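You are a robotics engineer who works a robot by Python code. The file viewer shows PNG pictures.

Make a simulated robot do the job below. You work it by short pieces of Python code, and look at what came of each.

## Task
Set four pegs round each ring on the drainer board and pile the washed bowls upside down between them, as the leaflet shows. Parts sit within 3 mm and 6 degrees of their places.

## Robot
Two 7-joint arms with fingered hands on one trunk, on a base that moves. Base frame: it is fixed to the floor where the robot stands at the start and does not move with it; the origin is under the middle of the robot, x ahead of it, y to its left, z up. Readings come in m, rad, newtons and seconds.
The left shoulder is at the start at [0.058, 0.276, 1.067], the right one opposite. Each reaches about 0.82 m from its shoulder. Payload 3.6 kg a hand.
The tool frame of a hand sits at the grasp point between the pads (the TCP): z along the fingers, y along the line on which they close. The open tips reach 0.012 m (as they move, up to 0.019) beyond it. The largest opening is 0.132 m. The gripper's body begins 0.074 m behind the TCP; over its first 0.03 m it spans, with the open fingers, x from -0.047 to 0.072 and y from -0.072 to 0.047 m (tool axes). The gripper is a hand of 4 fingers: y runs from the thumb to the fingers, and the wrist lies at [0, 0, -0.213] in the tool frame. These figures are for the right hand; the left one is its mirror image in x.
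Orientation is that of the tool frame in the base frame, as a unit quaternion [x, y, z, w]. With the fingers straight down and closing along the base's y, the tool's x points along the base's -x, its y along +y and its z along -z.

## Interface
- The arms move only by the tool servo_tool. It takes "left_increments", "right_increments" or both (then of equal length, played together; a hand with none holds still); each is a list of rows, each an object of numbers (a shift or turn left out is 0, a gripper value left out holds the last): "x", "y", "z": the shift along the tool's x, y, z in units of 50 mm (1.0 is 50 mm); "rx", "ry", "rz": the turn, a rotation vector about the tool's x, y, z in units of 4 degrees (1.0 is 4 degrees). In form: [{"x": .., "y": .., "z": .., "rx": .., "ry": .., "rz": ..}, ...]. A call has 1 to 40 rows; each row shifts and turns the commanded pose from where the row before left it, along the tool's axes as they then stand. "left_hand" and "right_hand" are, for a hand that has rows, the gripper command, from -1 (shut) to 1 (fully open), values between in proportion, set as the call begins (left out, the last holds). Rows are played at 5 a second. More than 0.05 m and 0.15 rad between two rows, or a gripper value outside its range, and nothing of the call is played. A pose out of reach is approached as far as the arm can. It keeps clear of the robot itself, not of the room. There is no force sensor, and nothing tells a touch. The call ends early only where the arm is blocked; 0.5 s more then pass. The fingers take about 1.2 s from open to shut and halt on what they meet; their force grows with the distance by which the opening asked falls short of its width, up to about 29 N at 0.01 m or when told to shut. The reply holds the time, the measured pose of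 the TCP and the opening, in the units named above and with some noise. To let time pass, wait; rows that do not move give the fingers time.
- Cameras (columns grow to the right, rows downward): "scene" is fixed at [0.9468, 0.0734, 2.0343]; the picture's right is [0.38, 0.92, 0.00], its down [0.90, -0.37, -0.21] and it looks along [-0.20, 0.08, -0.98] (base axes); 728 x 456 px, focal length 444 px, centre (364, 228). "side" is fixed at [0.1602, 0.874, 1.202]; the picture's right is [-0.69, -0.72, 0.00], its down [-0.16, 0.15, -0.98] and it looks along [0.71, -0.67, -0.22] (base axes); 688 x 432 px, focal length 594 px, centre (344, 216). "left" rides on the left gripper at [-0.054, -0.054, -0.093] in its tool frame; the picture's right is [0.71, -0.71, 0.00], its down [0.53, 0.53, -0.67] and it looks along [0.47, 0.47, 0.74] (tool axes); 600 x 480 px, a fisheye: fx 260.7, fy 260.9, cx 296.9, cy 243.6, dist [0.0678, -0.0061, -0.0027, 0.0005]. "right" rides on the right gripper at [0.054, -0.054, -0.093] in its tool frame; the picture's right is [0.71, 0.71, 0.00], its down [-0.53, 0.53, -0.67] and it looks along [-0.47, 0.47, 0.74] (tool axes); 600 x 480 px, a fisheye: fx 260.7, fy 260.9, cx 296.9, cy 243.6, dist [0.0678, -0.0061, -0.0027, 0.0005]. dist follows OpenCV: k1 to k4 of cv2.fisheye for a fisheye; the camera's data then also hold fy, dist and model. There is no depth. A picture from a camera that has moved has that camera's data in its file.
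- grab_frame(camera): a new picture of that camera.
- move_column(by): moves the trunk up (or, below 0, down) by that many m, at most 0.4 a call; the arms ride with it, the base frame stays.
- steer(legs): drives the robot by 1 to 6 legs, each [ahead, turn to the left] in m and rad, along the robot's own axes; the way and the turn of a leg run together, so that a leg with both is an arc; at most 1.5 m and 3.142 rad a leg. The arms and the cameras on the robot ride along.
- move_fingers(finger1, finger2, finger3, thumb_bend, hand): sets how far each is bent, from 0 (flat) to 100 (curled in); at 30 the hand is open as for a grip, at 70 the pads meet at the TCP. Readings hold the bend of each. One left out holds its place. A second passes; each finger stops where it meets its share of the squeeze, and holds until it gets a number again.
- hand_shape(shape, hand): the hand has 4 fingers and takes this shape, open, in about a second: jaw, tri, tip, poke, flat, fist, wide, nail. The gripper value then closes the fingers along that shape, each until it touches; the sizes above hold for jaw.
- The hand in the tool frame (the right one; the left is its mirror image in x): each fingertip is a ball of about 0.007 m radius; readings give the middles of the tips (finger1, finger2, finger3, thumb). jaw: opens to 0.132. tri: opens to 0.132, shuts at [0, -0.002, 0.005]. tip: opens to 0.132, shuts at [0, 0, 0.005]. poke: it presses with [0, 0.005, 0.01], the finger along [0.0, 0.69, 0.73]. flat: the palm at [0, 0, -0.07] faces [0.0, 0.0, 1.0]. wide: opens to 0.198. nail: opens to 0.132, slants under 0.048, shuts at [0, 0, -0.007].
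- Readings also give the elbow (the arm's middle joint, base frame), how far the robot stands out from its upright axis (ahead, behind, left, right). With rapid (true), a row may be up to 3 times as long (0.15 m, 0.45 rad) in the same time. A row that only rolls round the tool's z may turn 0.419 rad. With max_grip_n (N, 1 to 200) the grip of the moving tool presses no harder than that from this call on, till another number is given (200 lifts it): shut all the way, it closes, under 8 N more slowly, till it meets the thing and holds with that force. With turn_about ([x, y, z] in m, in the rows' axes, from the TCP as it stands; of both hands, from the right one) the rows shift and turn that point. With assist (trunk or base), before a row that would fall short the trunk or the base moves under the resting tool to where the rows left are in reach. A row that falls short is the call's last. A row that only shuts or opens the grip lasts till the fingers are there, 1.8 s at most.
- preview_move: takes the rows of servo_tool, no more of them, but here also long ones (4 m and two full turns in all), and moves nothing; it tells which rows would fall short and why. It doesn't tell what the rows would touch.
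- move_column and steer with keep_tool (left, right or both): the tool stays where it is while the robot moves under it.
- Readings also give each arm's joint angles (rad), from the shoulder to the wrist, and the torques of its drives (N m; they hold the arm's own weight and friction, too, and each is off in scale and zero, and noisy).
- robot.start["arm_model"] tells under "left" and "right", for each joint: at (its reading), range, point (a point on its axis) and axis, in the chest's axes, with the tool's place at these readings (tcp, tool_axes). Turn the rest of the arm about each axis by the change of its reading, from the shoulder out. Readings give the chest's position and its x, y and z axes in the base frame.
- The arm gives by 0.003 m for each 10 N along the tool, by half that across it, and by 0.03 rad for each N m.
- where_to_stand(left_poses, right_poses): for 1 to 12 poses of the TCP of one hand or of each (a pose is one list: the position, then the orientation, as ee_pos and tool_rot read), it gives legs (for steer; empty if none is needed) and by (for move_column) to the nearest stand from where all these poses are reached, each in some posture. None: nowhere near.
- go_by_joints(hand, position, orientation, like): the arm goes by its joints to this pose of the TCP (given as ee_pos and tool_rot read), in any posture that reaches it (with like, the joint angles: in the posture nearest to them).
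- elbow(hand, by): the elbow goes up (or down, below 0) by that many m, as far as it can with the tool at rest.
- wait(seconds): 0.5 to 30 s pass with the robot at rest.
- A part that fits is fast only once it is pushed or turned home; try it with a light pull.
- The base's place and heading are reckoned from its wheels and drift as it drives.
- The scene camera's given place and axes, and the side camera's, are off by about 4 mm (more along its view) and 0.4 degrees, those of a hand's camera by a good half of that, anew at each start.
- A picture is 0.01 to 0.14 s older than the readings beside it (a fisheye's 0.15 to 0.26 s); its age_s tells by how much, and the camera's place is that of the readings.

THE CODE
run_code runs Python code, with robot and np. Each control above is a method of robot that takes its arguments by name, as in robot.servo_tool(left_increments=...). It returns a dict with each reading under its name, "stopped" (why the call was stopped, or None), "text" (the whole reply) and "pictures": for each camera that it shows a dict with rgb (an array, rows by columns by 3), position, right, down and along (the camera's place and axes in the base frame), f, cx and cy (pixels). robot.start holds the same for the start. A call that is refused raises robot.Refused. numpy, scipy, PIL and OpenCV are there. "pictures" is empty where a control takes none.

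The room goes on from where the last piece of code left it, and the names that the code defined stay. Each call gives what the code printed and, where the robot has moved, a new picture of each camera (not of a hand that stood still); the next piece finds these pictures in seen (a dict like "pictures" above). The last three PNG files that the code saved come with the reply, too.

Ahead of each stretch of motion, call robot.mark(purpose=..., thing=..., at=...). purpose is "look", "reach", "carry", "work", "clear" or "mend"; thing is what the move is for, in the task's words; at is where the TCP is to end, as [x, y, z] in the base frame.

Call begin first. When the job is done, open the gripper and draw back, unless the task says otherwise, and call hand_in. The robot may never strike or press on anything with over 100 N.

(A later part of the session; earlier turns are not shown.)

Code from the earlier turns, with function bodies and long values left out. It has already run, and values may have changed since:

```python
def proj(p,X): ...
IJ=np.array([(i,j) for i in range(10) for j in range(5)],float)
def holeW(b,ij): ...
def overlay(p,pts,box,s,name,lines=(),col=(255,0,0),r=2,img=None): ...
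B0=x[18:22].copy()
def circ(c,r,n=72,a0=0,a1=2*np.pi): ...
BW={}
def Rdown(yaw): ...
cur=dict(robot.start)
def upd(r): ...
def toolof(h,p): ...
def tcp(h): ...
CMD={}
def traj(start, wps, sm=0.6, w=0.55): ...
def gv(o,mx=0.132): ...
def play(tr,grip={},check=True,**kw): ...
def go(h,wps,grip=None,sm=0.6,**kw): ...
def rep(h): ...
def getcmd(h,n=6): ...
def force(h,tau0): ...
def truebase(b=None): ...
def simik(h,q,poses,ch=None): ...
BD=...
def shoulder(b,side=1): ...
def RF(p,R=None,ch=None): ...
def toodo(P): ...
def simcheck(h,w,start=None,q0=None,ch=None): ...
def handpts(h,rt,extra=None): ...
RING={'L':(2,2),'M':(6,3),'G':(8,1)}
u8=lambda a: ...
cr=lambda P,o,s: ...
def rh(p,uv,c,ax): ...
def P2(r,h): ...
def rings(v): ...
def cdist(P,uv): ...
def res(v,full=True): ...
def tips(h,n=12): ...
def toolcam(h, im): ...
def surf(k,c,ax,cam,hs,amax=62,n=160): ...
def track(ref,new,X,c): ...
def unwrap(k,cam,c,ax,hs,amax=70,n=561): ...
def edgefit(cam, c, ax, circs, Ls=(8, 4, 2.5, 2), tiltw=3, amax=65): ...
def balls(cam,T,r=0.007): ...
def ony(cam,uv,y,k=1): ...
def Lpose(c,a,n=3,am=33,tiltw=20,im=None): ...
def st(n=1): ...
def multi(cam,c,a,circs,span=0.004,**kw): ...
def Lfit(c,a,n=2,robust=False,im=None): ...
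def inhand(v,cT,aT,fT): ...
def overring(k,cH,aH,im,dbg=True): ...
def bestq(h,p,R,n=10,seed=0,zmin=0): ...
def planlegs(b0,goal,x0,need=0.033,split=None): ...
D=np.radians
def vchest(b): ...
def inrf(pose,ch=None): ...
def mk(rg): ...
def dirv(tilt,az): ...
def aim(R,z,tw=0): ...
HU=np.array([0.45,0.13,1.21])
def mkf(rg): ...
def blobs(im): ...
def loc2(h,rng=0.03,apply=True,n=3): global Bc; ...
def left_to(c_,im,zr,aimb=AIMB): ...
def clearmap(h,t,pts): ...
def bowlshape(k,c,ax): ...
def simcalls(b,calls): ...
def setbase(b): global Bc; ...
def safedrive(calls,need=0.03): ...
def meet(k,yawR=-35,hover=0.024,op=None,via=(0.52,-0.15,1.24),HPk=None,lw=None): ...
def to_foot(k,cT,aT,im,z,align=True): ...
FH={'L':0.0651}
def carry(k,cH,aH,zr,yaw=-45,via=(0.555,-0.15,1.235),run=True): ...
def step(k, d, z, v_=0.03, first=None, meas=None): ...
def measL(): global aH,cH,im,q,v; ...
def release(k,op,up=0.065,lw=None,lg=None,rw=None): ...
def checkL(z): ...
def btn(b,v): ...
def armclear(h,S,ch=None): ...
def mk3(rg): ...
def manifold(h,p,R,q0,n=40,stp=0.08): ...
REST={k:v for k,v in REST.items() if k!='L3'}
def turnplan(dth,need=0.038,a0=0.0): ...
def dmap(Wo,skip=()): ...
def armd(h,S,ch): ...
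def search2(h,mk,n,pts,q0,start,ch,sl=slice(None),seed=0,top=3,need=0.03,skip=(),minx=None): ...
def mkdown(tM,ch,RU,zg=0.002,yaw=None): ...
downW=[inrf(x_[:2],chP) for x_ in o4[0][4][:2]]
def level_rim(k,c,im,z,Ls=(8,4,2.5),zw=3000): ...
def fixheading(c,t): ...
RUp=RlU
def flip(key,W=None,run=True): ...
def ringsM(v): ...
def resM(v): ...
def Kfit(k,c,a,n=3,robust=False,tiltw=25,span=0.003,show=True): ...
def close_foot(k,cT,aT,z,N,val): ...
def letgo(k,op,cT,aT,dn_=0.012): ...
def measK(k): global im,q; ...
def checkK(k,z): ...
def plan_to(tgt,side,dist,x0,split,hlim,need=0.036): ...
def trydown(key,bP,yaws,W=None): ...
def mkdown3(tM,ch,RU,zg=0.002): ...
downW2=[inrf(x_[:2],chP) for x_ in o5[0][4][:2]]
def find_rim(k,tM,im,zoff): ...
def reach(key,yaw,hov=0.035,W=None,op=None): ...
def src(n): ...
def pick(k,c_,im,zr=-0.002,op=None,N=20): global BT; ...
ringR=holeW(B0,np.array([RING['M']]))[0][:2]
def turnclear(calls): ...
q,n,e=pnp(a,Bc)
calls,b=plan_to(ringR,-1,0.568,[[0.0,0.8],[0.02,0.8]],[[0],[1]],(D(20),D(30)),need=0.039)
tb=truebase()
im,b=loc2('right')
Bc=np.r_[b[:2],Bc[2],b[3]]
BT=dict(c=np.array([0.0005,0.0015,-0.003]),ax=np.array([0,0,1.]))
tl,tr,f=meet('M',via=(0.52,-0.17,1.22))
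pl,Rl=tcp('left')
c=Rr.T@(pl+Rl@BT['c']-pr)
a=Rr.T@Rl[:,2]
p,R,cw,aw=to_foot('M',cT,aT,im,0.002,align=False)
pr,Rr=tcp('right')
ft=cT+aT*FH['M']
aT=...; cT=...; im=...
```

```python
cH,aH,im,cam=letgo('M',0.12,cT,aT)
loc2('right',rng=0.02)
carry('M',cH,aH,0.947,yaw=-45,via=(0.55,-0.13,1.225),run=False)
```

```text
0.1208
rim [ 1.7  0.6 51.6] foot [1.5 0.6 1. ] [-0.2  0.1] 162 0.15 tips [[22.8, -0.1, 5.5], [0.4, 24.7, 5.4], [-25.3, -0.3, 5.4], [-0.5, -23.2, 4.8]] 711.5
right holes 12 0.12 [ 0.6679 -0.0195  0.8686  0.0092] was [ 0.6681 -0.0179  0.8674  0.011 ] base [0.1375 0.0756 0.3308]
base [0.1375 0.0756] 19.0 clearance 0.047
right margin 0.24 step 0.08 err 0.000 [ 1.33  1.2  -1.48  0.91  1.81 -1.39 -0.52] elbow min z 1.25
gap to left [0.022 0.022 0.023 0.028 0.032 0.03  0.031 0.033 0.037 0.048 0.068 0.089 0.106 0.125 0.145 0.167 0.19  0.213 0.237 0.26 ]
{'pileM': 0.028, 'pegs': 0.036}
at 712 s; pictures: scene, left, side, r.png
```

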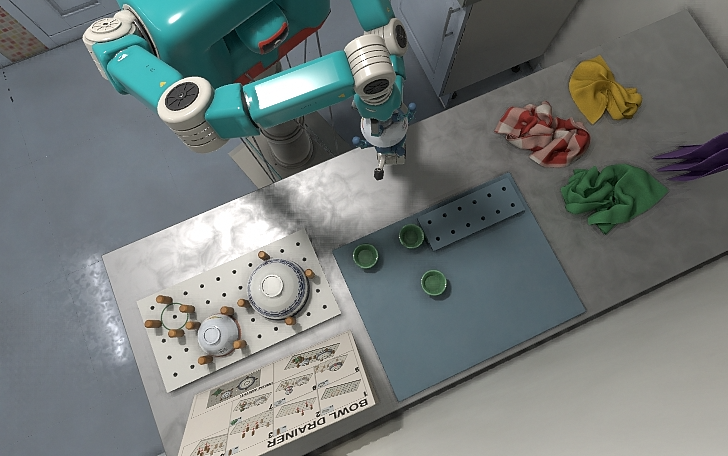

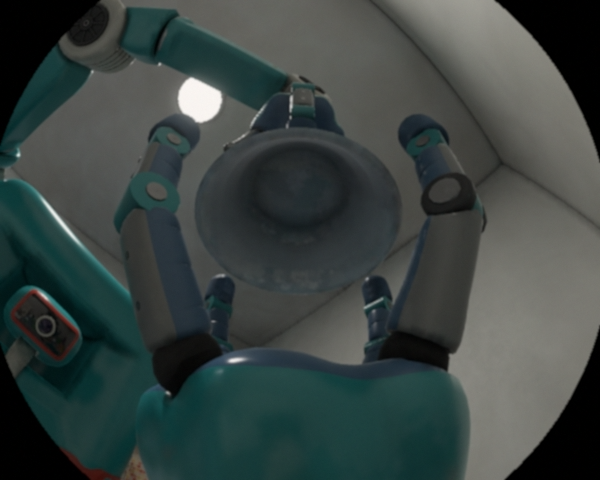

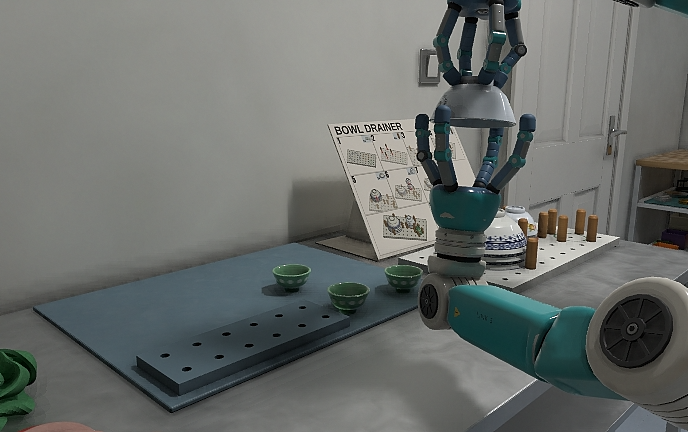

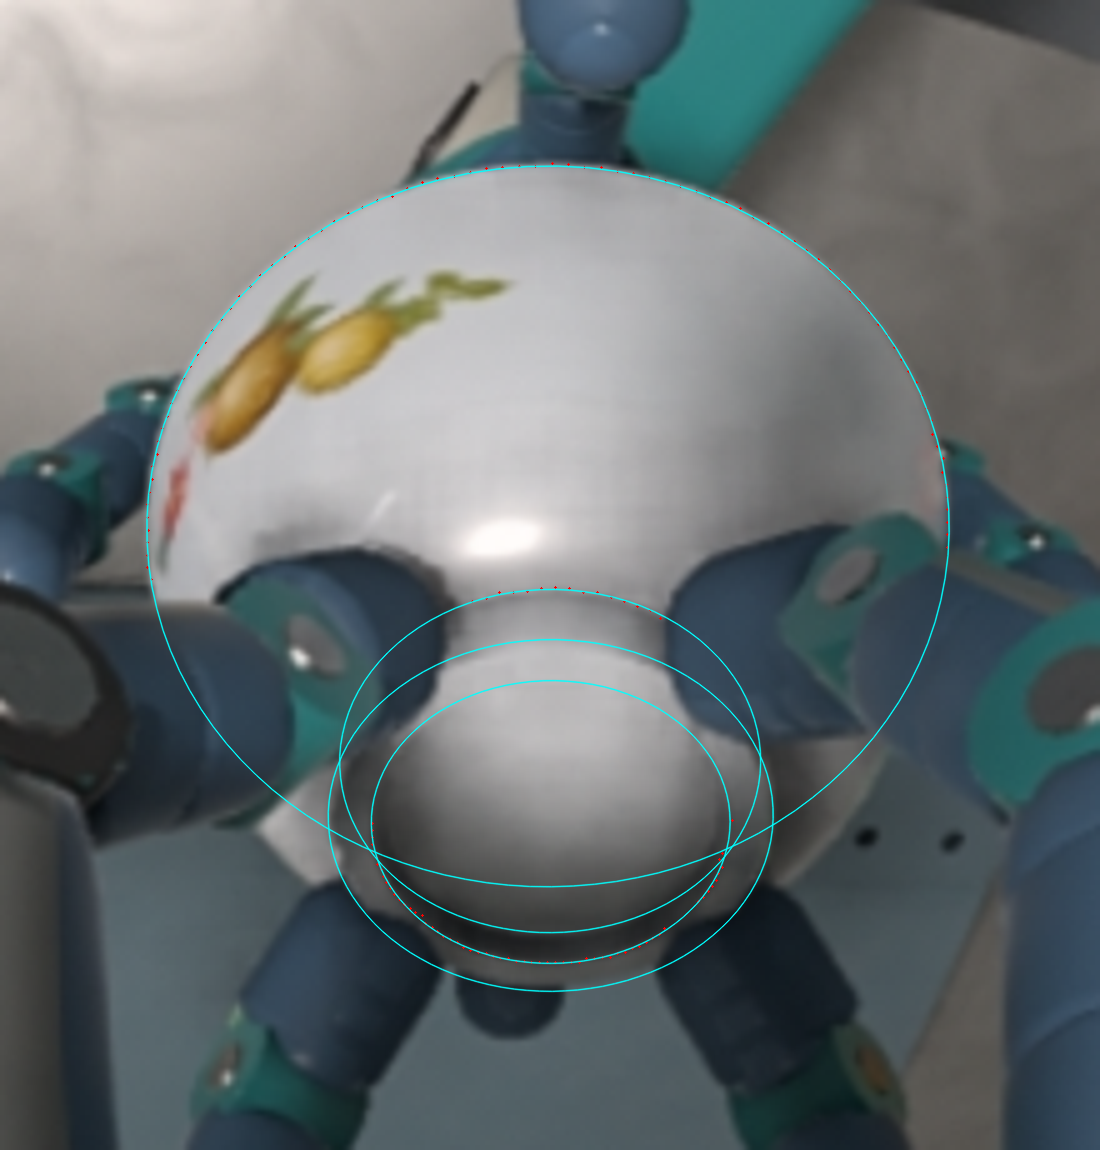

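```python
def measK(k):
    def f(n=4):
        global im,q
        c,a,im,cam=Kfit(k,cH,aH,n=n,show=False); d,aw,q=overring(k,cH,aH,im); ring=holeW(Bc,np.array([RING[k]]))[0]
        pt,Rt=toolof('right',im); print('   fresh fit differs by (world)',((Rt@(c-cH))*1e3).round(1),' arm lag',((pt-CMD['right'][0])*1e3).round(1))
        uv=proj(q,ring+d)[0]; overlay(q,proj(q,holeW(Bc,IJ)),(int(uv[0])-130,max(0,int(uv[1])-130),int(uv[0])+130,int(uv[1])+120),4.3,'r.png',r=2,lines=[proj(q,circ(ring+d,BD[k]['R']))]); return d
    return f
carry('M',cH,aH,0.947,yaw=-45,via=(0.55,-0.13,1.225))
measM=measK('M'); d=measM()
```

```text
right margin 0.24 step 0.08 err 0.000 [ 1.33  1.2  -1.48  0.91  1.81 -1.39 -0.52] elbow min z 1.25
gap to left [0.022 0.022 0.023 0.028 0.032 0.03  0.031 0.033 0.037 0.048 0.068 0.089 0.106 0.125 0.145 0.167 0.19  0.213 0.237 0.26 ]
{'pileM': 0.028, 'pegs': 0.036}
right tcp [ 0.807  -0.2898  0.9993] err mm [ 0.2 -0.9  0.6] rot err deg [ 0.06 -0.06 -0.16] open 0.0349 t 719.2
rim [ 1.7  0.8 51.4] foot [1.7 0.7 0.8] [-0.  -0.1] 141 0.18 tips [[22.8, -0.1, 5.5], [0.4, 24.7, 5.4], [-25.3, -0.3, 5.4], [-0.5, -23.2, 4.8]] 719.2
holes 9 0.06 bowl-ring mm [ 0.7 -1.3 77.4] tilt [-0.2  0. ] by arm alone [ 1.1 -0.  80.2]
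   fresh fit differs by (world) [0.2 0.2 0.2]  arm lag [ 0.2 -0.9  0.6]
at 719 s; pictures: scene, right, side, r.png
```

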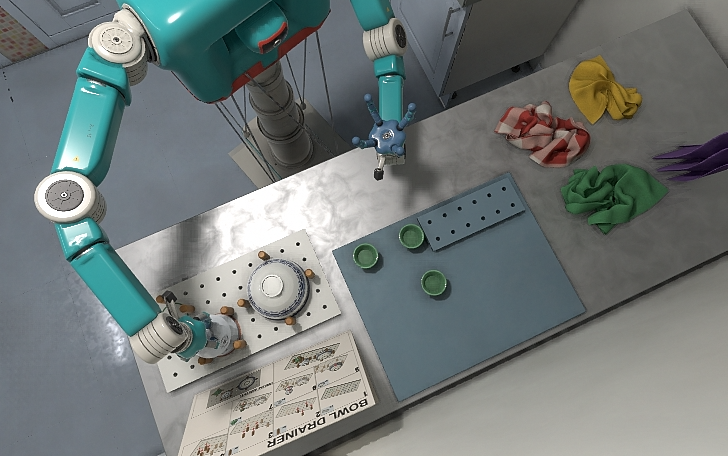

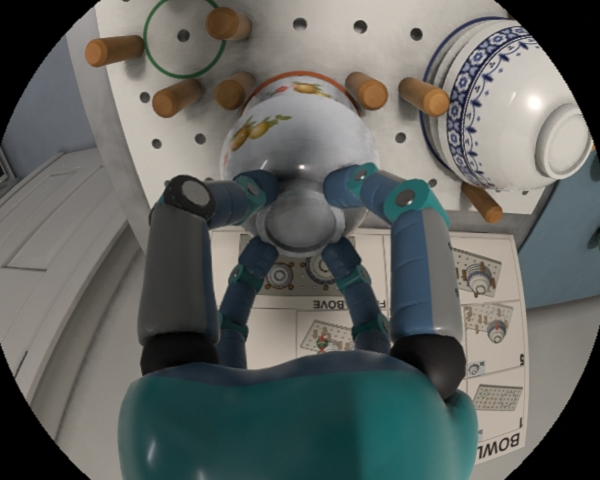

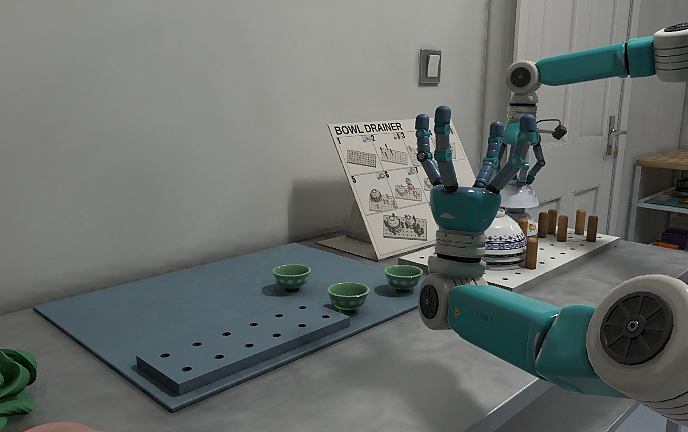

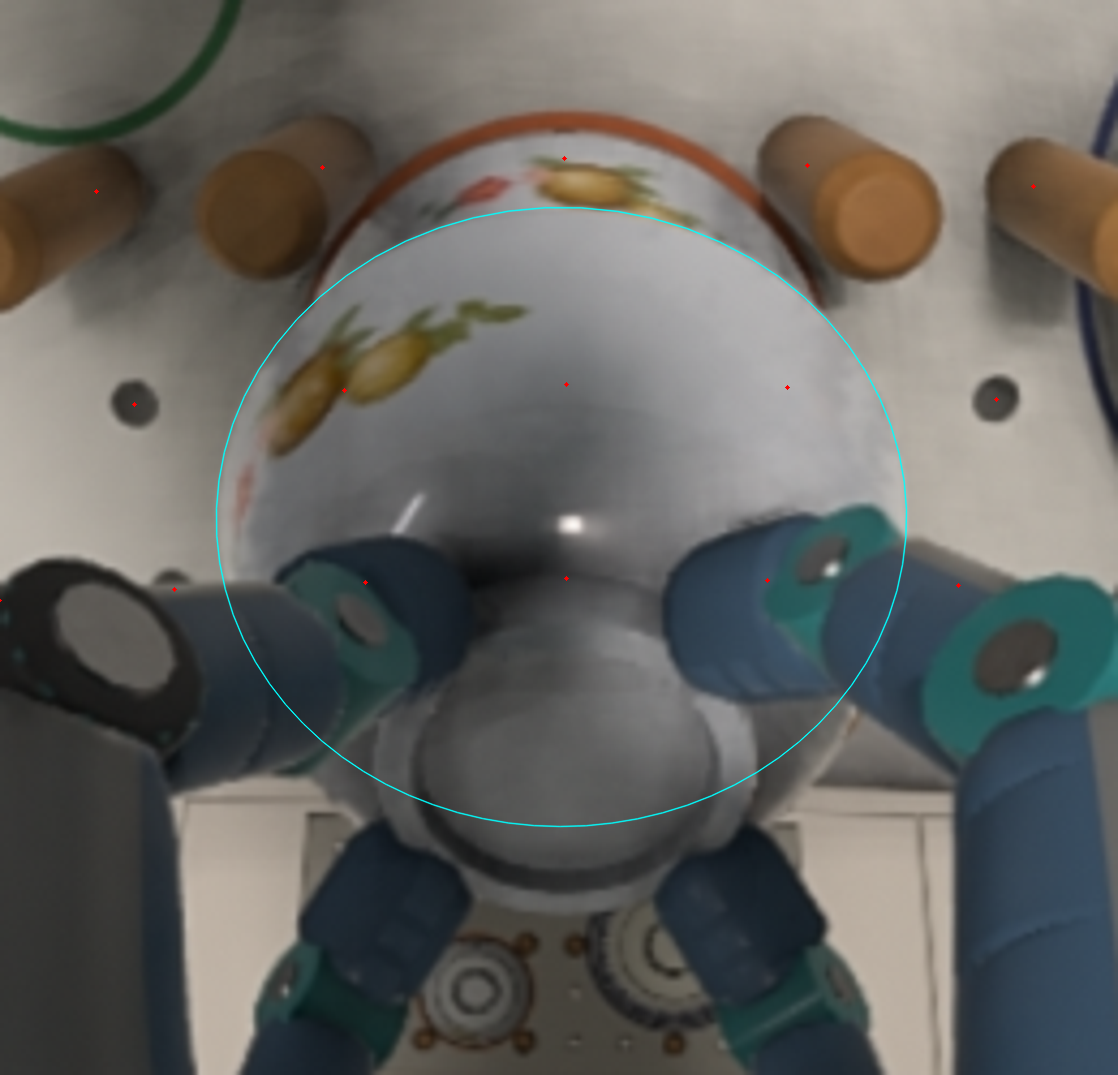

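```python
d=step('M',np.r_[0.0008,-0.0001,d[2]],0.060,0.03,first=0.005,meas=measM)
```

```text
right tcp [ 0.804  -0.2918  0.9816] err mm [-1.9 -3.   0.4] rot err deg [-0.06 -0.14 -0.17] open 0.0349 t 721.1
rim [ 1.7  0.9 51.4] foot [1.8 0.6 0.8] [ 0.1 -0.3] 145 0.18 tips [[22.8, -0.1, 5.5], [0.4, 24.7, 5.4], [-25.3, -0.3, 5.4], [-0.5, -23.2, 4.8]] 721.1
holes 9 0.07 bowl-ring mm [-0.9 -2.9 60.3] tilt [-0.2  0. ] by arm alone [-1.8 -2.1 62.5]
   fresh fit differs by (world) [0.2 0.2 0.2]  arm lag [-1.9 -3.   0.4]
at 721 s; pictures: scene, right, side, r.png
```

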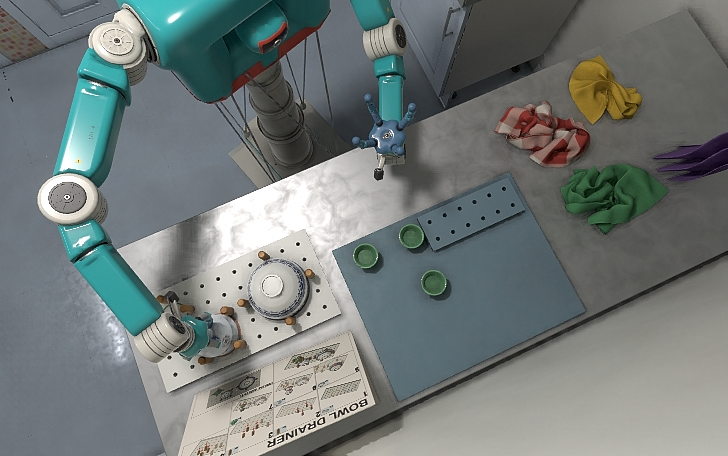

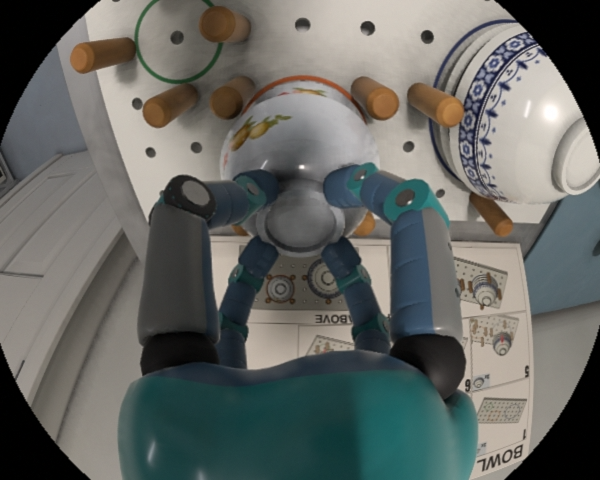

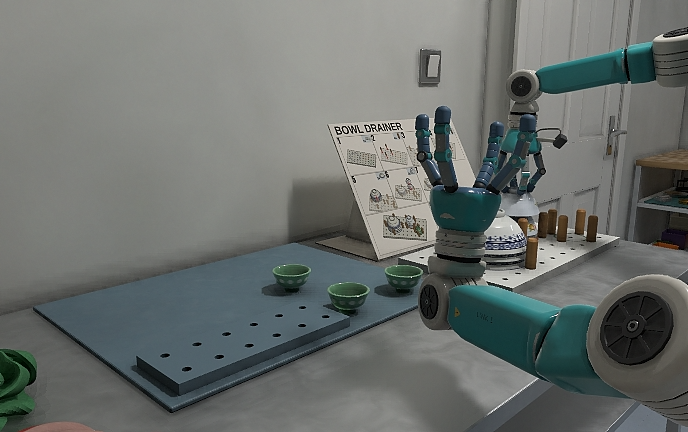

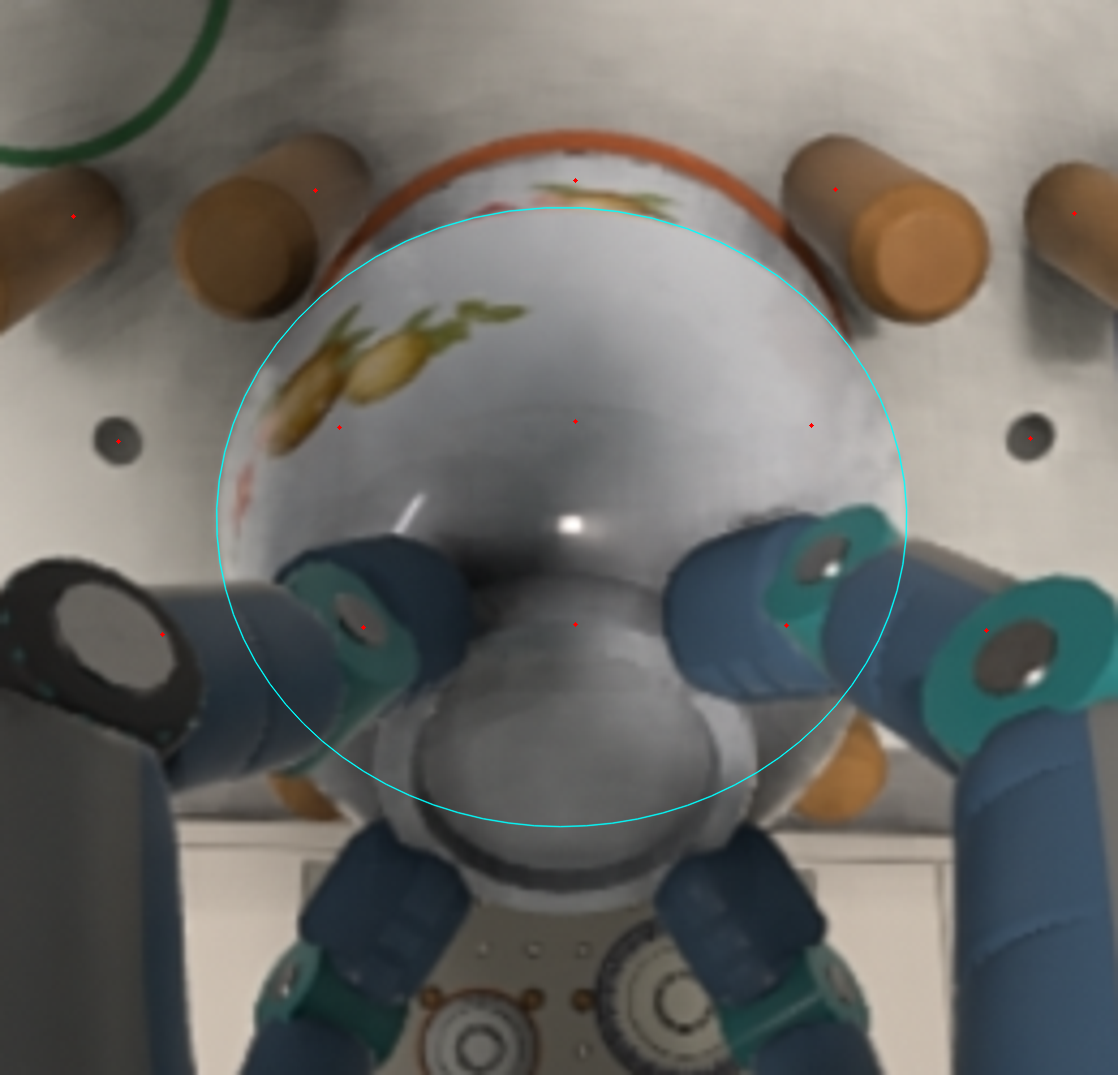

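```python
d=measM()
upd(robot.wait(seconds=0.6)); rep('right'); d=measM()
g=getcmd('right'); print('true commanded - my commanded',((g[0]-CMD['right'][0])*1e3).round(1), cur['robot x, y, heading'])
```

```text
rim [ 1.7  0.9 51.5] foot [1.7 0.7 0.9] [ 0.  -0.2] 144 0.17 tips [[22.8, -0.1, 5.5], [0.4, 24.7, 5.4], [-25.3, -0.3, 5.4], [-0.5, -23.2, 4.8]] 721.1
holes 9 0.07 bowl-ring mm [-0.9 -2.9 60.3] tilt [-0.2  0. ] by arm alone [-1.8 -2.1 62.5]
   fresh fit differs by (world) [0.2 0.2 0.1]  arm lag [-1.9 -3.   0.4]
right tcp [ 0.8042 -0.2918  0.9814] err mm [-1.7 -3.   0.2] rot err deg [-0.06 -0.14 -0.17] open 0.0349 t 721.7
rim [ 1.7  0.9 51.4] foot [1.8 0.6 0.8] [ 0.1 -0.3] 145 0.18 tips [[22.8, -0.1, 5.5], [0.4, 24.7, 5.4], [-25.3, -0.3, 5.4], [-0.5, -23.2, 4.8]] 721.7
holes 9 0.08 bowl-ring mm [-0.9 -3.3 60. ] tilt [-0.2  0.1] by arm alone [-1.6 -2.1 62.3]
   fresh fit differs by (world) [0.2 0.2 0.2]  arm lag [-1.7 -3.   0.2]
true commanded - my commanded [ 0.7 -0.1  0.3] [0.1323, 0.075, 0.311]
at 722 s; pictures: scene, side, r.png
```

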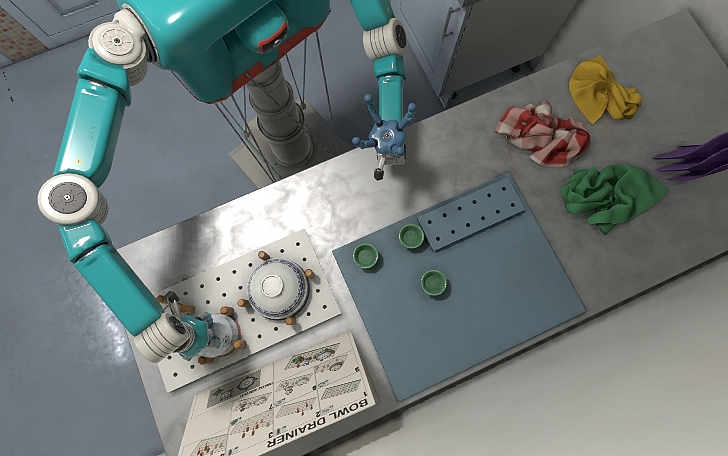

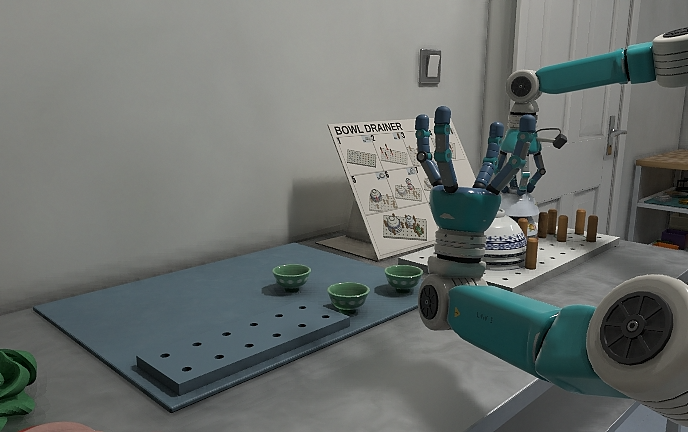

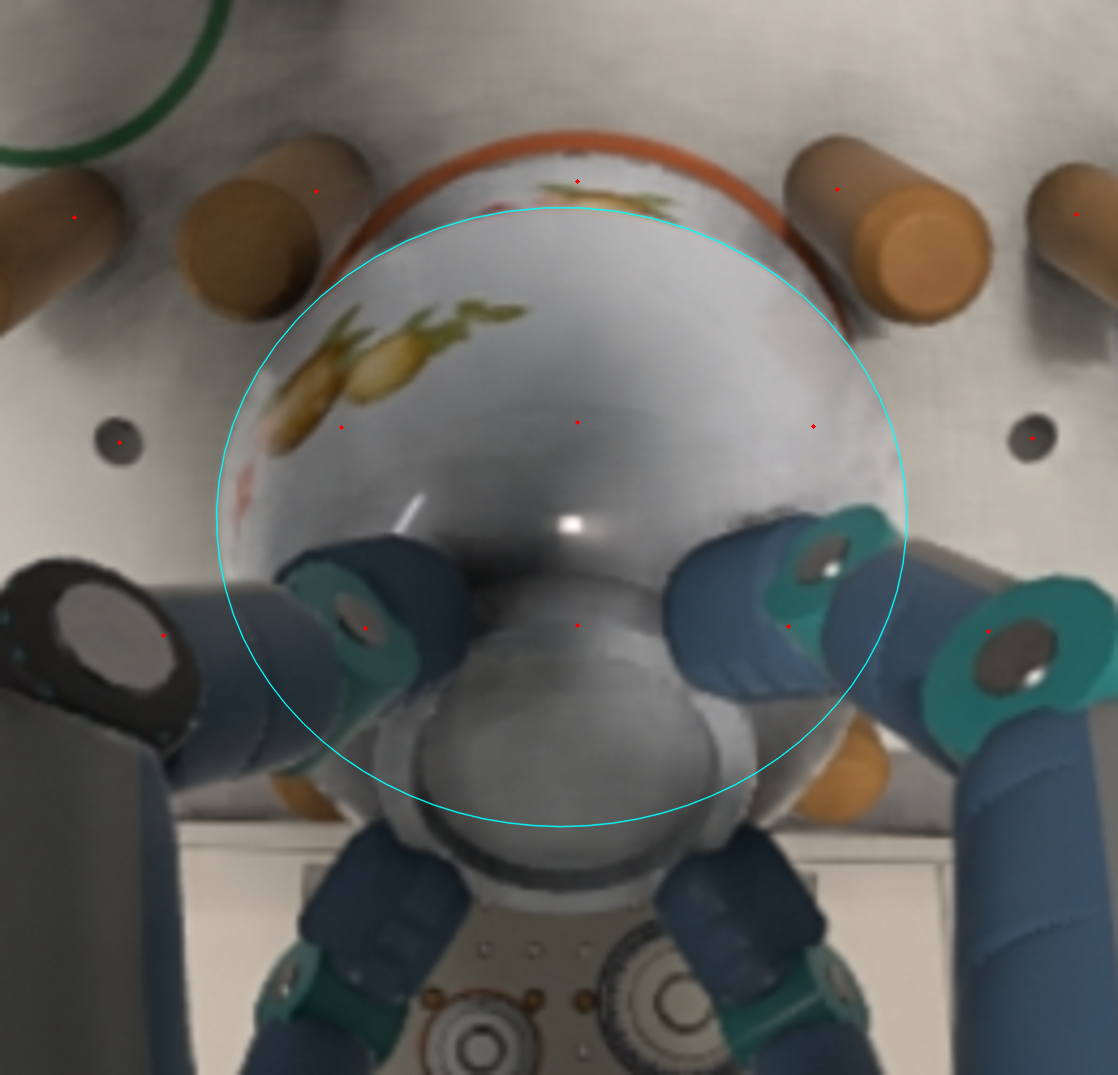

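```python
def nudge(d,dz,gain=0.7,meas=None):
    p0,R0=CMD['right']; mv=np.r_[-gain*d[:2],-dz]; n=max(1,int(np.ceil(np.linalg.norm(mv)/0.003)))
    play({'right':[(p0+mv*(i+1)/n,R0) for i in range(n)]},check=False); print('q',cur['right_joint angles']); return meas()
print('q',cur['right_joint angles'])
d=nudge(d,0.001,0.75,measM)
```

```text
q [1.29, 1.206, -1.473, 0.93, 1.808, -1.354, -0.511]
q [1.292, 1.199, -1.473, 0.925, 1.808, -1.356, -0.508]
rim [ 1.7  0.8 51.4] foot [1.8 0.6 0.8] [ 0.1 -0.3] 143 0.16 tips [[22.8, -0.1, 5.5], [0.4, 24.7, 5.4], [-25.3, -0.3, 5.4], [-0.5, -23.2, 4.8]] 722.4
holes 9 0.07 bowl-ring mm [ 0.3 -1.  58.6] tilt [-0.1  0. ] by arm alone [ 1.4 -0.3 62.2]
   fresh fit differs by (world) [0.2 0.2 0.2]  arm lag [ 0.6 -3.6  1. ]
at 722 s; pictures: scene, side, r.png
```

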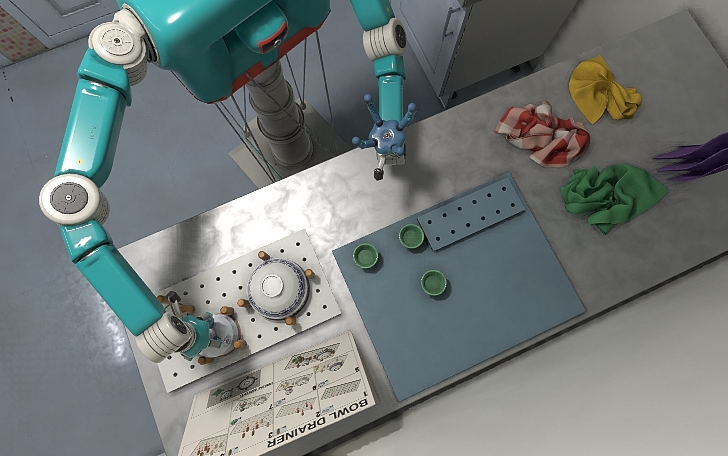

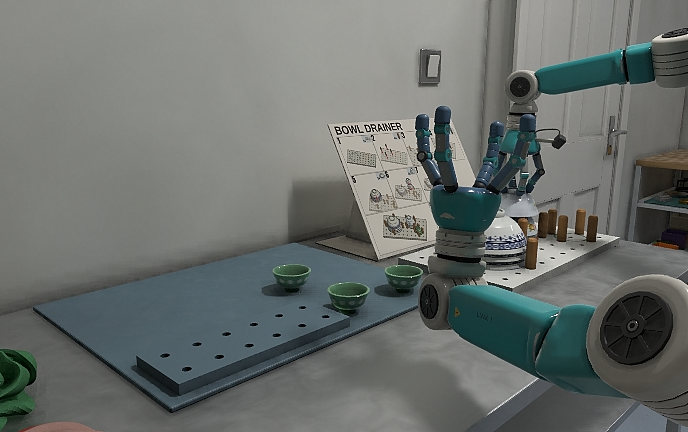

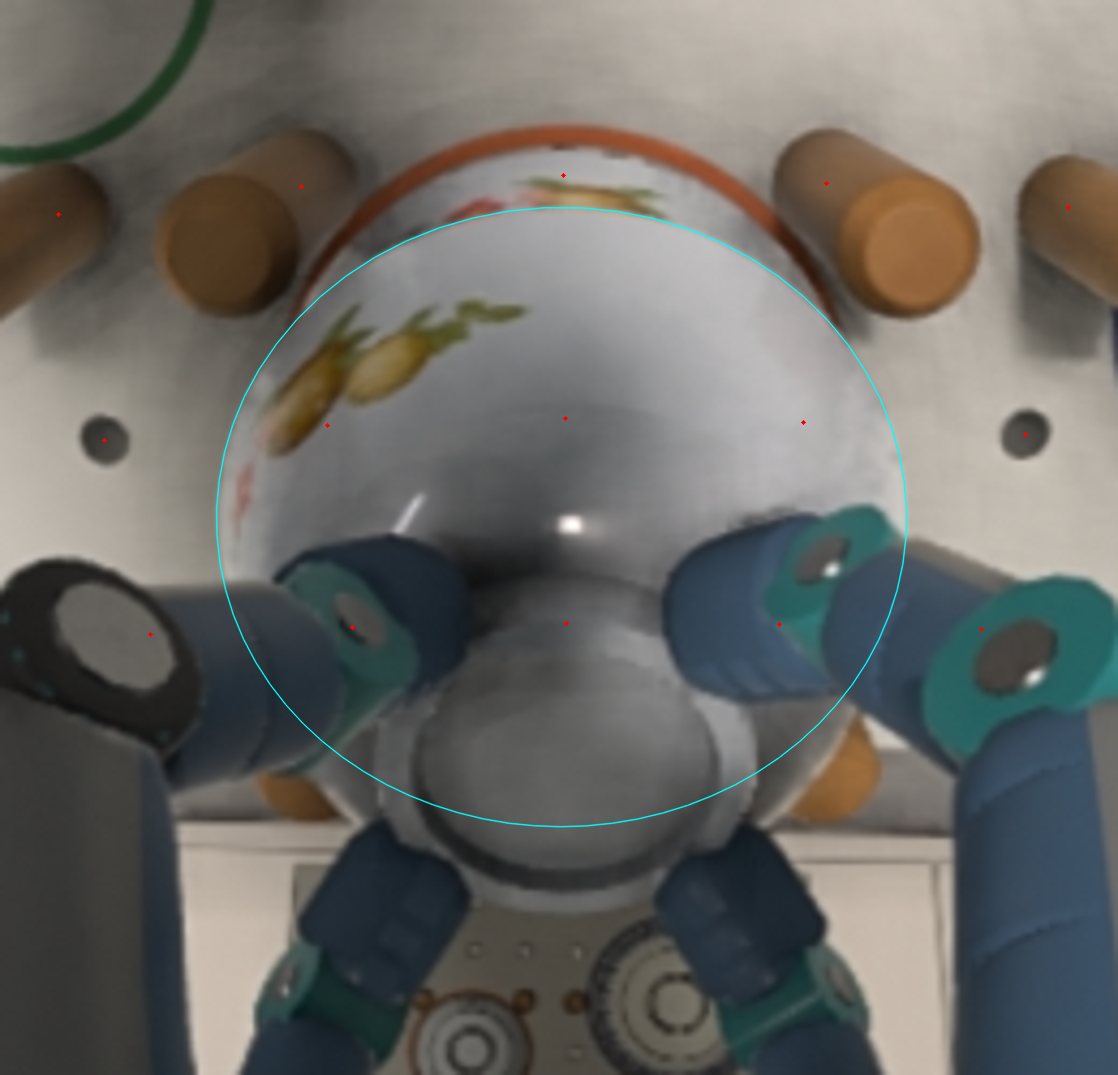

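```python
for dz in (0.004,0.005,0.006):
    if np.hypot(*d[:2])>0.002 or abs(cur['right_fingertips'][0][0])<0.018: break
    d=nudge(d*(np.hypot(*d[:2])>0.0007),dz,0.4,measM)
```

```text
q [1.283, 1.192, -1.471, 0.925, 1.806, -1.347, -0.506]
rim [ 1.7  0.9 51.4] foot [1.8 0.6 0.8] [ 0.  -0.3] 141 0.19 tips [[22.8, -0.1, 5.5], [0.4, 24.7, 5.4], [-25.3, -0.3, 5.4], [-0.5, -23.2, 4.8]] 723.3
holes 9 0.07 bowl-ring mm [-0.1  0.1 53.7] tilt [-0.2  0. ] by arm alone [ 0.2  1.  57.5]
   fresh fit differs by (world) [0.2 0.2 0.2]  arm lag [-0.5 -2.7  0.4]
q [1.274, 1.187, -1.47, 0.92, 1.805, -1.339, -0.508]
rim [ 1.7  0.8 51.4] foot [1.8 0.5 0.8] [ 0.1 -0.3] 148 0.2 tips [[22.8, -0.1, 5.5], [0.4, 24.7, 5.4], [-25.3, -0.3, 5.4], [-0.5, -23.2, 4.8]] 724.2
holes 9 0.08 bowl-ring mm [ 0.1  0.8 48.7] tilt [-0.2  0.1] by arm alone [ 1.7  1.6 52.5]
   fresh fit differs by (world) [0.2 0.2 0.2]  arm lag [ 1.1 -2.   0.4]
q [1.264, 1.182, -1.468, 0.916, 1.803, -1.33, -0.51]
rim [ 1.7  0.8 51.5] foot [1.7 0.6 0.9] [ 0.  -0.2] 147 0.2 tips [[22.8, -0.1, 5.5], [0.4, 24.7, 5.4], [-25.3, -0.3, 5.4], [-0.5, -23.2, 4.8]] 725.3
holes 9 0.08 bowl-ring mm [ 0.   0.1 44.9] tilt [-0.2  0. ] by arm alone [ 0.8  1.2 46.9]
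   fresh fit differs by (world) [0.2 0.2 0.2]  arm lag [ 0.1 -2.2  0.7]
at 725 s; pictures: scene, right, side, r.png
```

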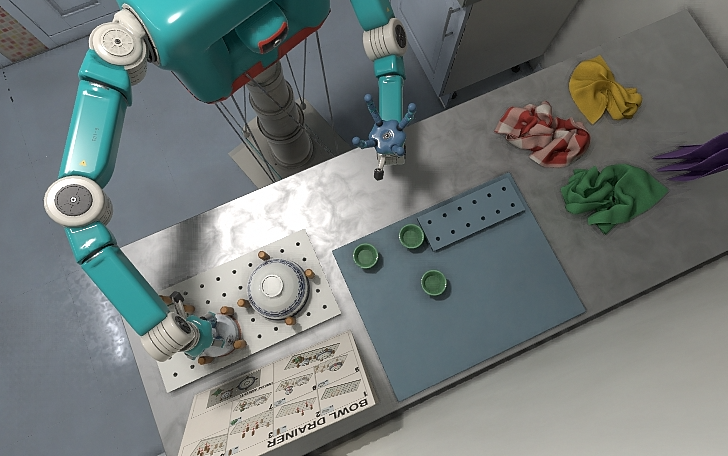

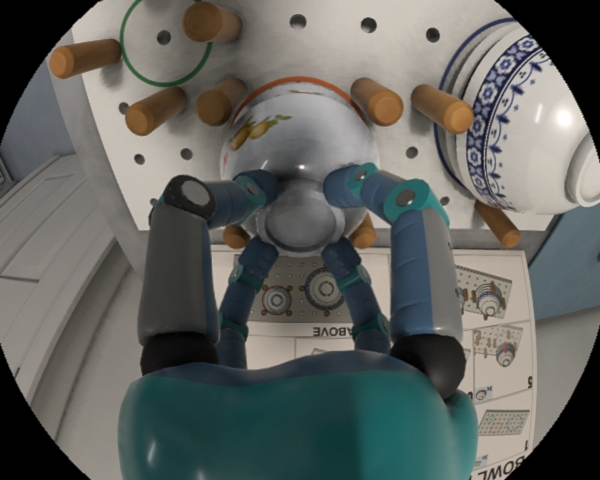

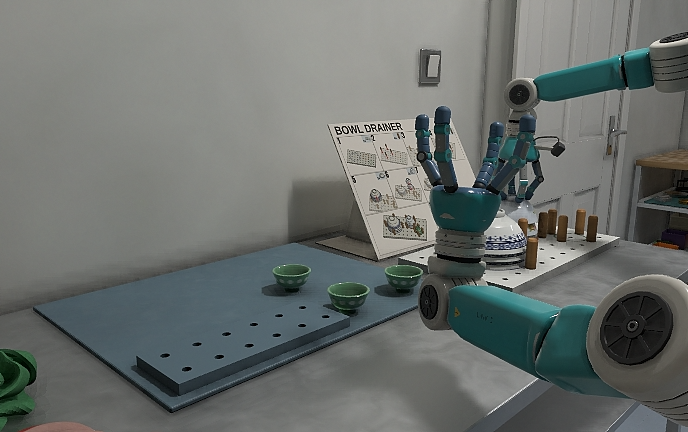

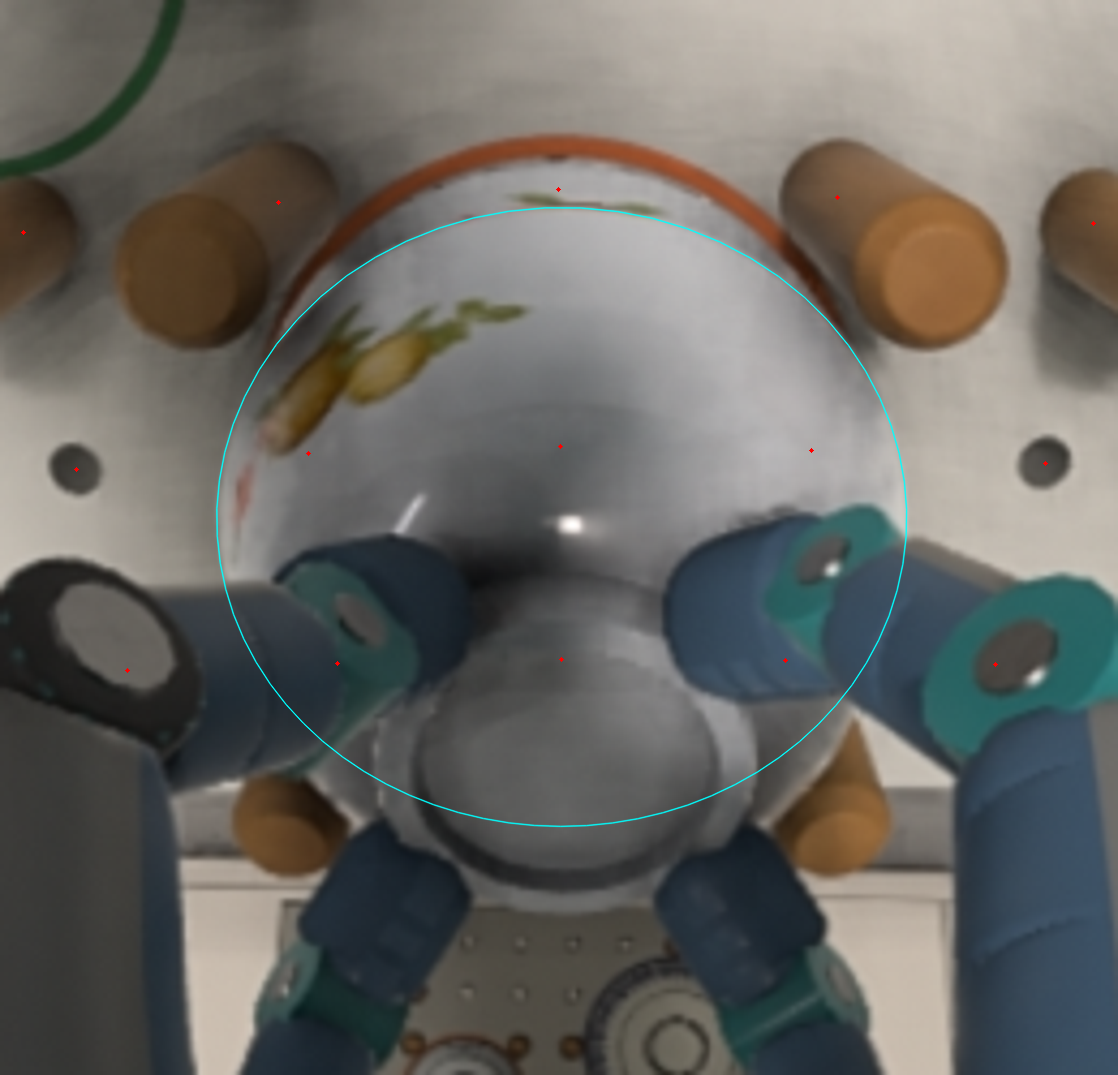

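```python
d=nudge(d*0,0.009,0.4,measM); tau0=np.array(cur['right_joint torques'])
d=nudge(d*(np.hypot(*d[:2])>0.0007),0.006,0.5,measM); print(force('right',tau0).round(1))
```

```text
q [1.246, 1.171, -1.466, 0.902, 1.801, -1.316, -0.517]
rim [ 1.7  0.8 51.5] foot [1.8 0.6 0.9] [ 0.1 -0.2] 149 0.17 tips [[22.8, -0.1, 5.5], [0.4, 24.7, 5.4], [-25.3, -0.3, 5.4], [-0.5, -23.2, 4.8]] 726.4
holes 8 0.05 bowl-ring mm [-0.6 -0.5 34.3] tilt [-0.1  0.1] by arm alone [ 0.1  0.1 36.5]
   fresh fit differs by (world) [0.2 0.2 0.2]  arm lag [-0.5 -3.2 -0.7]
q [1.241, 1.166, -1.464, 0.902, 1.799, -1.311, -0.513]
rim [ 1.7  0.6 51.1] foot [1.9 0.5 0.5] [ 0.2 -0.2] 139 0.19 tips [[22.8, -0.1, 5.5], [0.4, 24.7, 5.4], [-25.3, -0.3, 5.4], [-0.5, -23.2, 4.8]] 727.5
holes 8 0.08 bowl-ring mm [-0.1  0.6 31.6] tilt [-0.2  0.1] by arm alone [ 1.   0.6 35.3]
   fresh fit differs by (world) [0.1 0.  0.5]  arm lag [-0.  -3.1  4.1]
[-0.6  0.1  4.6]
at 728 s; pictures: scene, right, side, r.png
```

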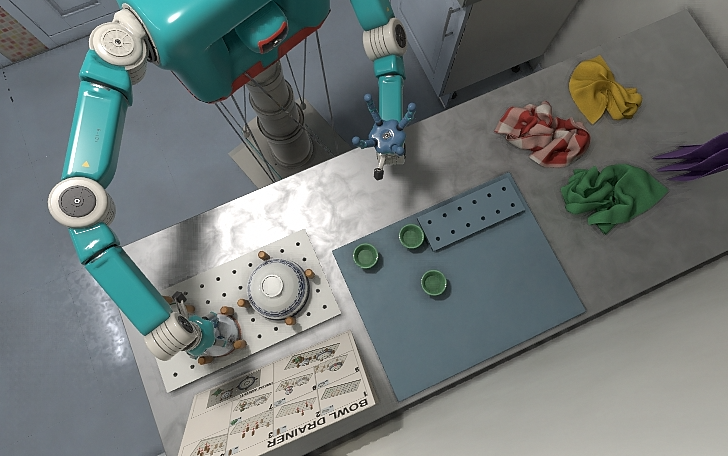

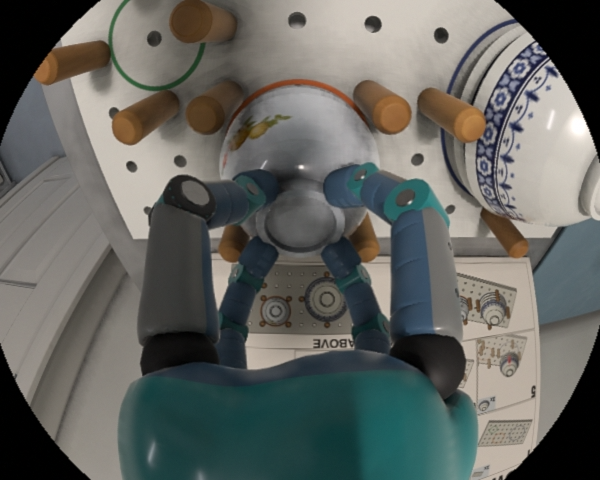

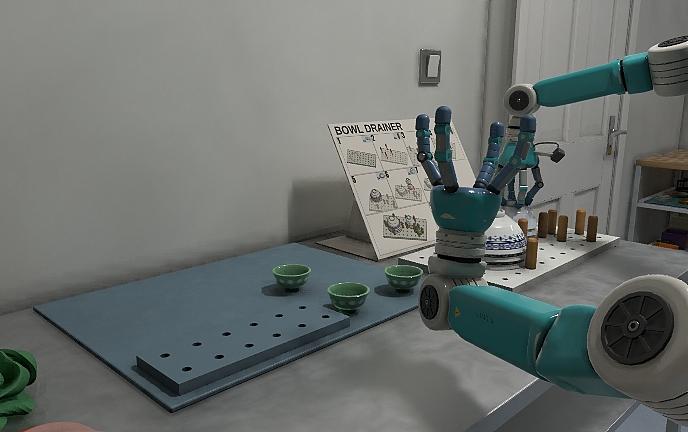

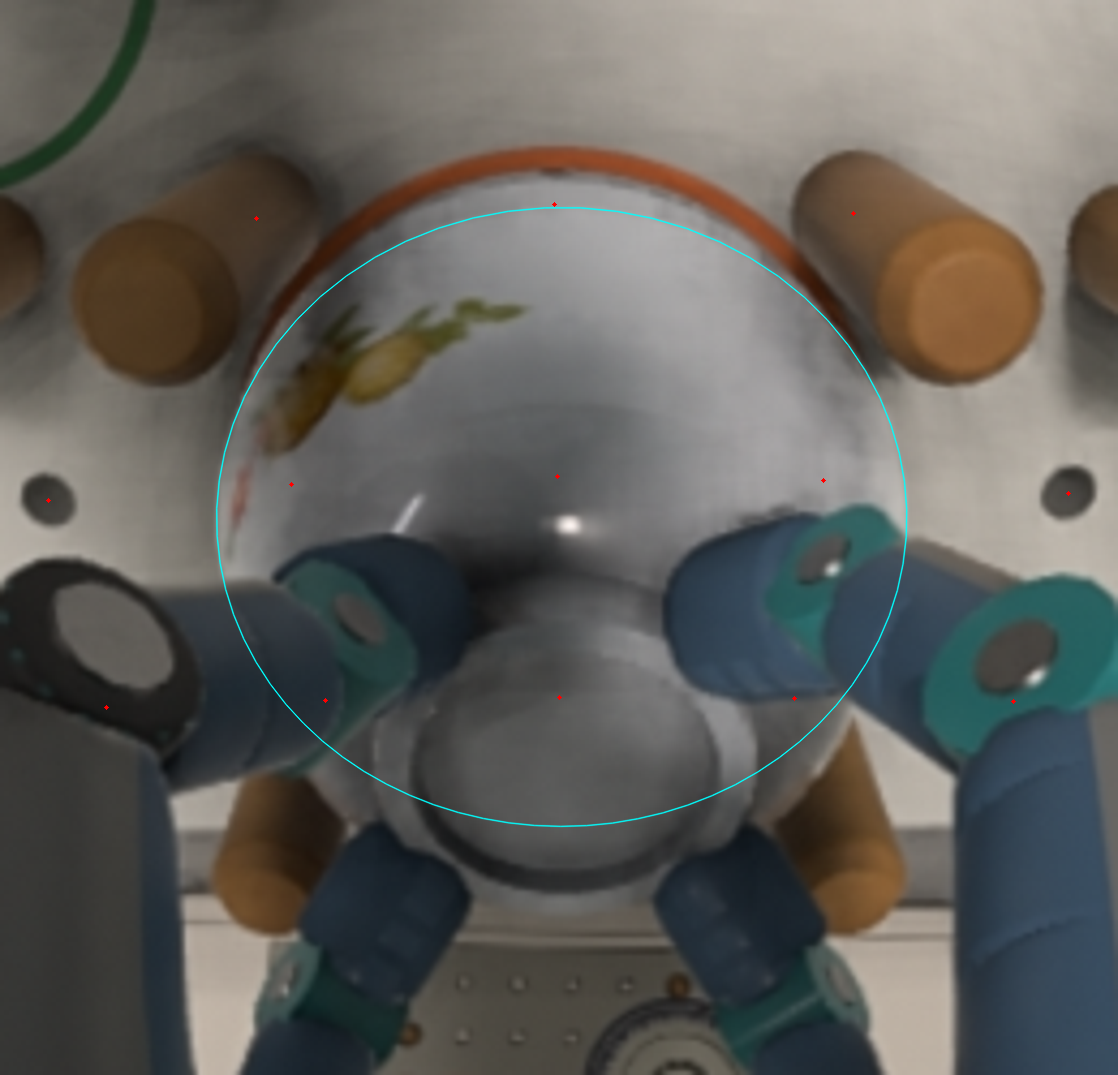

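```python
REST['pileM'][2]=0.951
b0=truebase(); print(b0)
bG3=simcalls(b0,[[[-0.07,0],[-0.03,D(-74)],[0.04,0]]]); print('G3 reach',np.linalg.norm(shoulder(bG3,1)-BW['G3'][:2]))
bG=simcalls(bG3,[[[0.0,D(55)],[0.11,0]]]); ringG=holeW(B0,np.array([RING['G']]))[0][:2]
print([np.linalg.norm(shoulder(bG,1)-BW[k][:2]).round(3) for k in('G1','G2')],np.linalg.norm(shoulder(bG,-1)-ringG))
chP=vchest(bG3); startL=RF(HU,RUp,ch=chP)
qU=simik('left',np.array(cur['left_joint angles']),traj(CMD['left'],[(*RF(HU,RUp),0.08)]))[-1,:7]; print(qU)
def trydown2(key,bP,yaws,W):
    chP=vchest(bP); startL=RF(HU,RUp,ch=chP); tM=toodo(BW[key][:3]); print('in robot frame',inrf((tM,np.eye(3)),chP)[0])
    for yaw in yaws:
        Rw=Rdown(D(yaw)); w=[(*RF(p,R,chP),0.25) for p,R in W]+[(tM+[-0.015,-0.025,0.08],Rw,0.25),(tM+[0,0,0.035],Rw,0.1)]
        S1=simcheck('left',w+[(tM,None,0.1)],start=startL,q0=qU,ch=chP); t=traj(startL,w,0.8)
        print('  yaw',yaw,'rows',len(t),'arm %.3f'%armd('left',S1,chP),'hand %.3f'%dmap(np.concatenate([p+handpts('left',BD[key[0]]['R']+0.017)@R.T for p,R in t[:-4]])).min())
trydown2('G3',bG3,[60,75,90,110],downW); trydown2('G3',bG3,[90,110,130],downW2)
```

```text
[0.1382 0.0755 0.3307]
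[[-0.07, 0.0], [-0.03, -74.0], [0.04, 0.0]] -> [0.113 0.06 ] -55.1 min clear 0.05
G3 reach 0.5567123617370638
[[0.0, 55.0], [0.11, 0.0]] -> [0.223 0.024] -0.1 min clear 0.01
[np.float64(0.556), np.float64(0.532)] 0.4997491346811088
[ 0.6069  0.3438 -0.668   1.4333  0.5055  1.345  -0.5025]
in robot frame [0.2751 0.7783 0.8915]
left margin 0.67 step 0.11 err 0.000 [ 0.67  1.61 -1.45  0.88 -0.91  1.04 -0.29] elbow min z 0.99
  yaw 60 rows 35 arm 0.050 hand 0.059
left margin 0.67 step 0.11 err 0.000 [ 0.69  1.61 -1.48  0.88 -0.89  1.03 -0.03] elbow min z 0.99
  yaw 75 rows 35 arm 0.050 hand 0.058
left margin 0.67 step 0.11 err 0.000 [ 0.7   1.61 -1.49  0.88 -0.89  1.03  0.23] elbow min z 0.99
  yaw 90 rows 35 arm 0.050 hand 0.059
left margin 0.67 step 0.11 err 0.000 [ 0.71  1.61 -1.51  0.88 -0.88  1.03  0.57] elbow min z 0.99
  yaw 110 rows 36 arm 0.050 hand 0.059
in robot frame [0.2751 0.7783 0.8915]
left margin 0.67 step 0.16 err 0.000 [ 0.32  1.55 -0.82  0.87 -1.22  1.17  0.31] elbow min z 0.99
  yaw 90 rows 39 arm 0.053 hand 0.059
left margin 0.63 step 0.19 err 0.000 [ 0.27  1.52 -0.71  0.87 -1.29  1.2   0.67] elbow min z 0.99
  yaw 110 rows 38 arm 0.053 hand 0.059
left margin 0.57 step 0.27 err 0.000 [ 0.2   1.49 -0.55  0.86 -1.39  1.25  1.03] elbow min z 0.99
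  yaw 130 rows 37 arm 0.053 hand 0.059
at 728 s; pictures: none, as the robot has not moved
```

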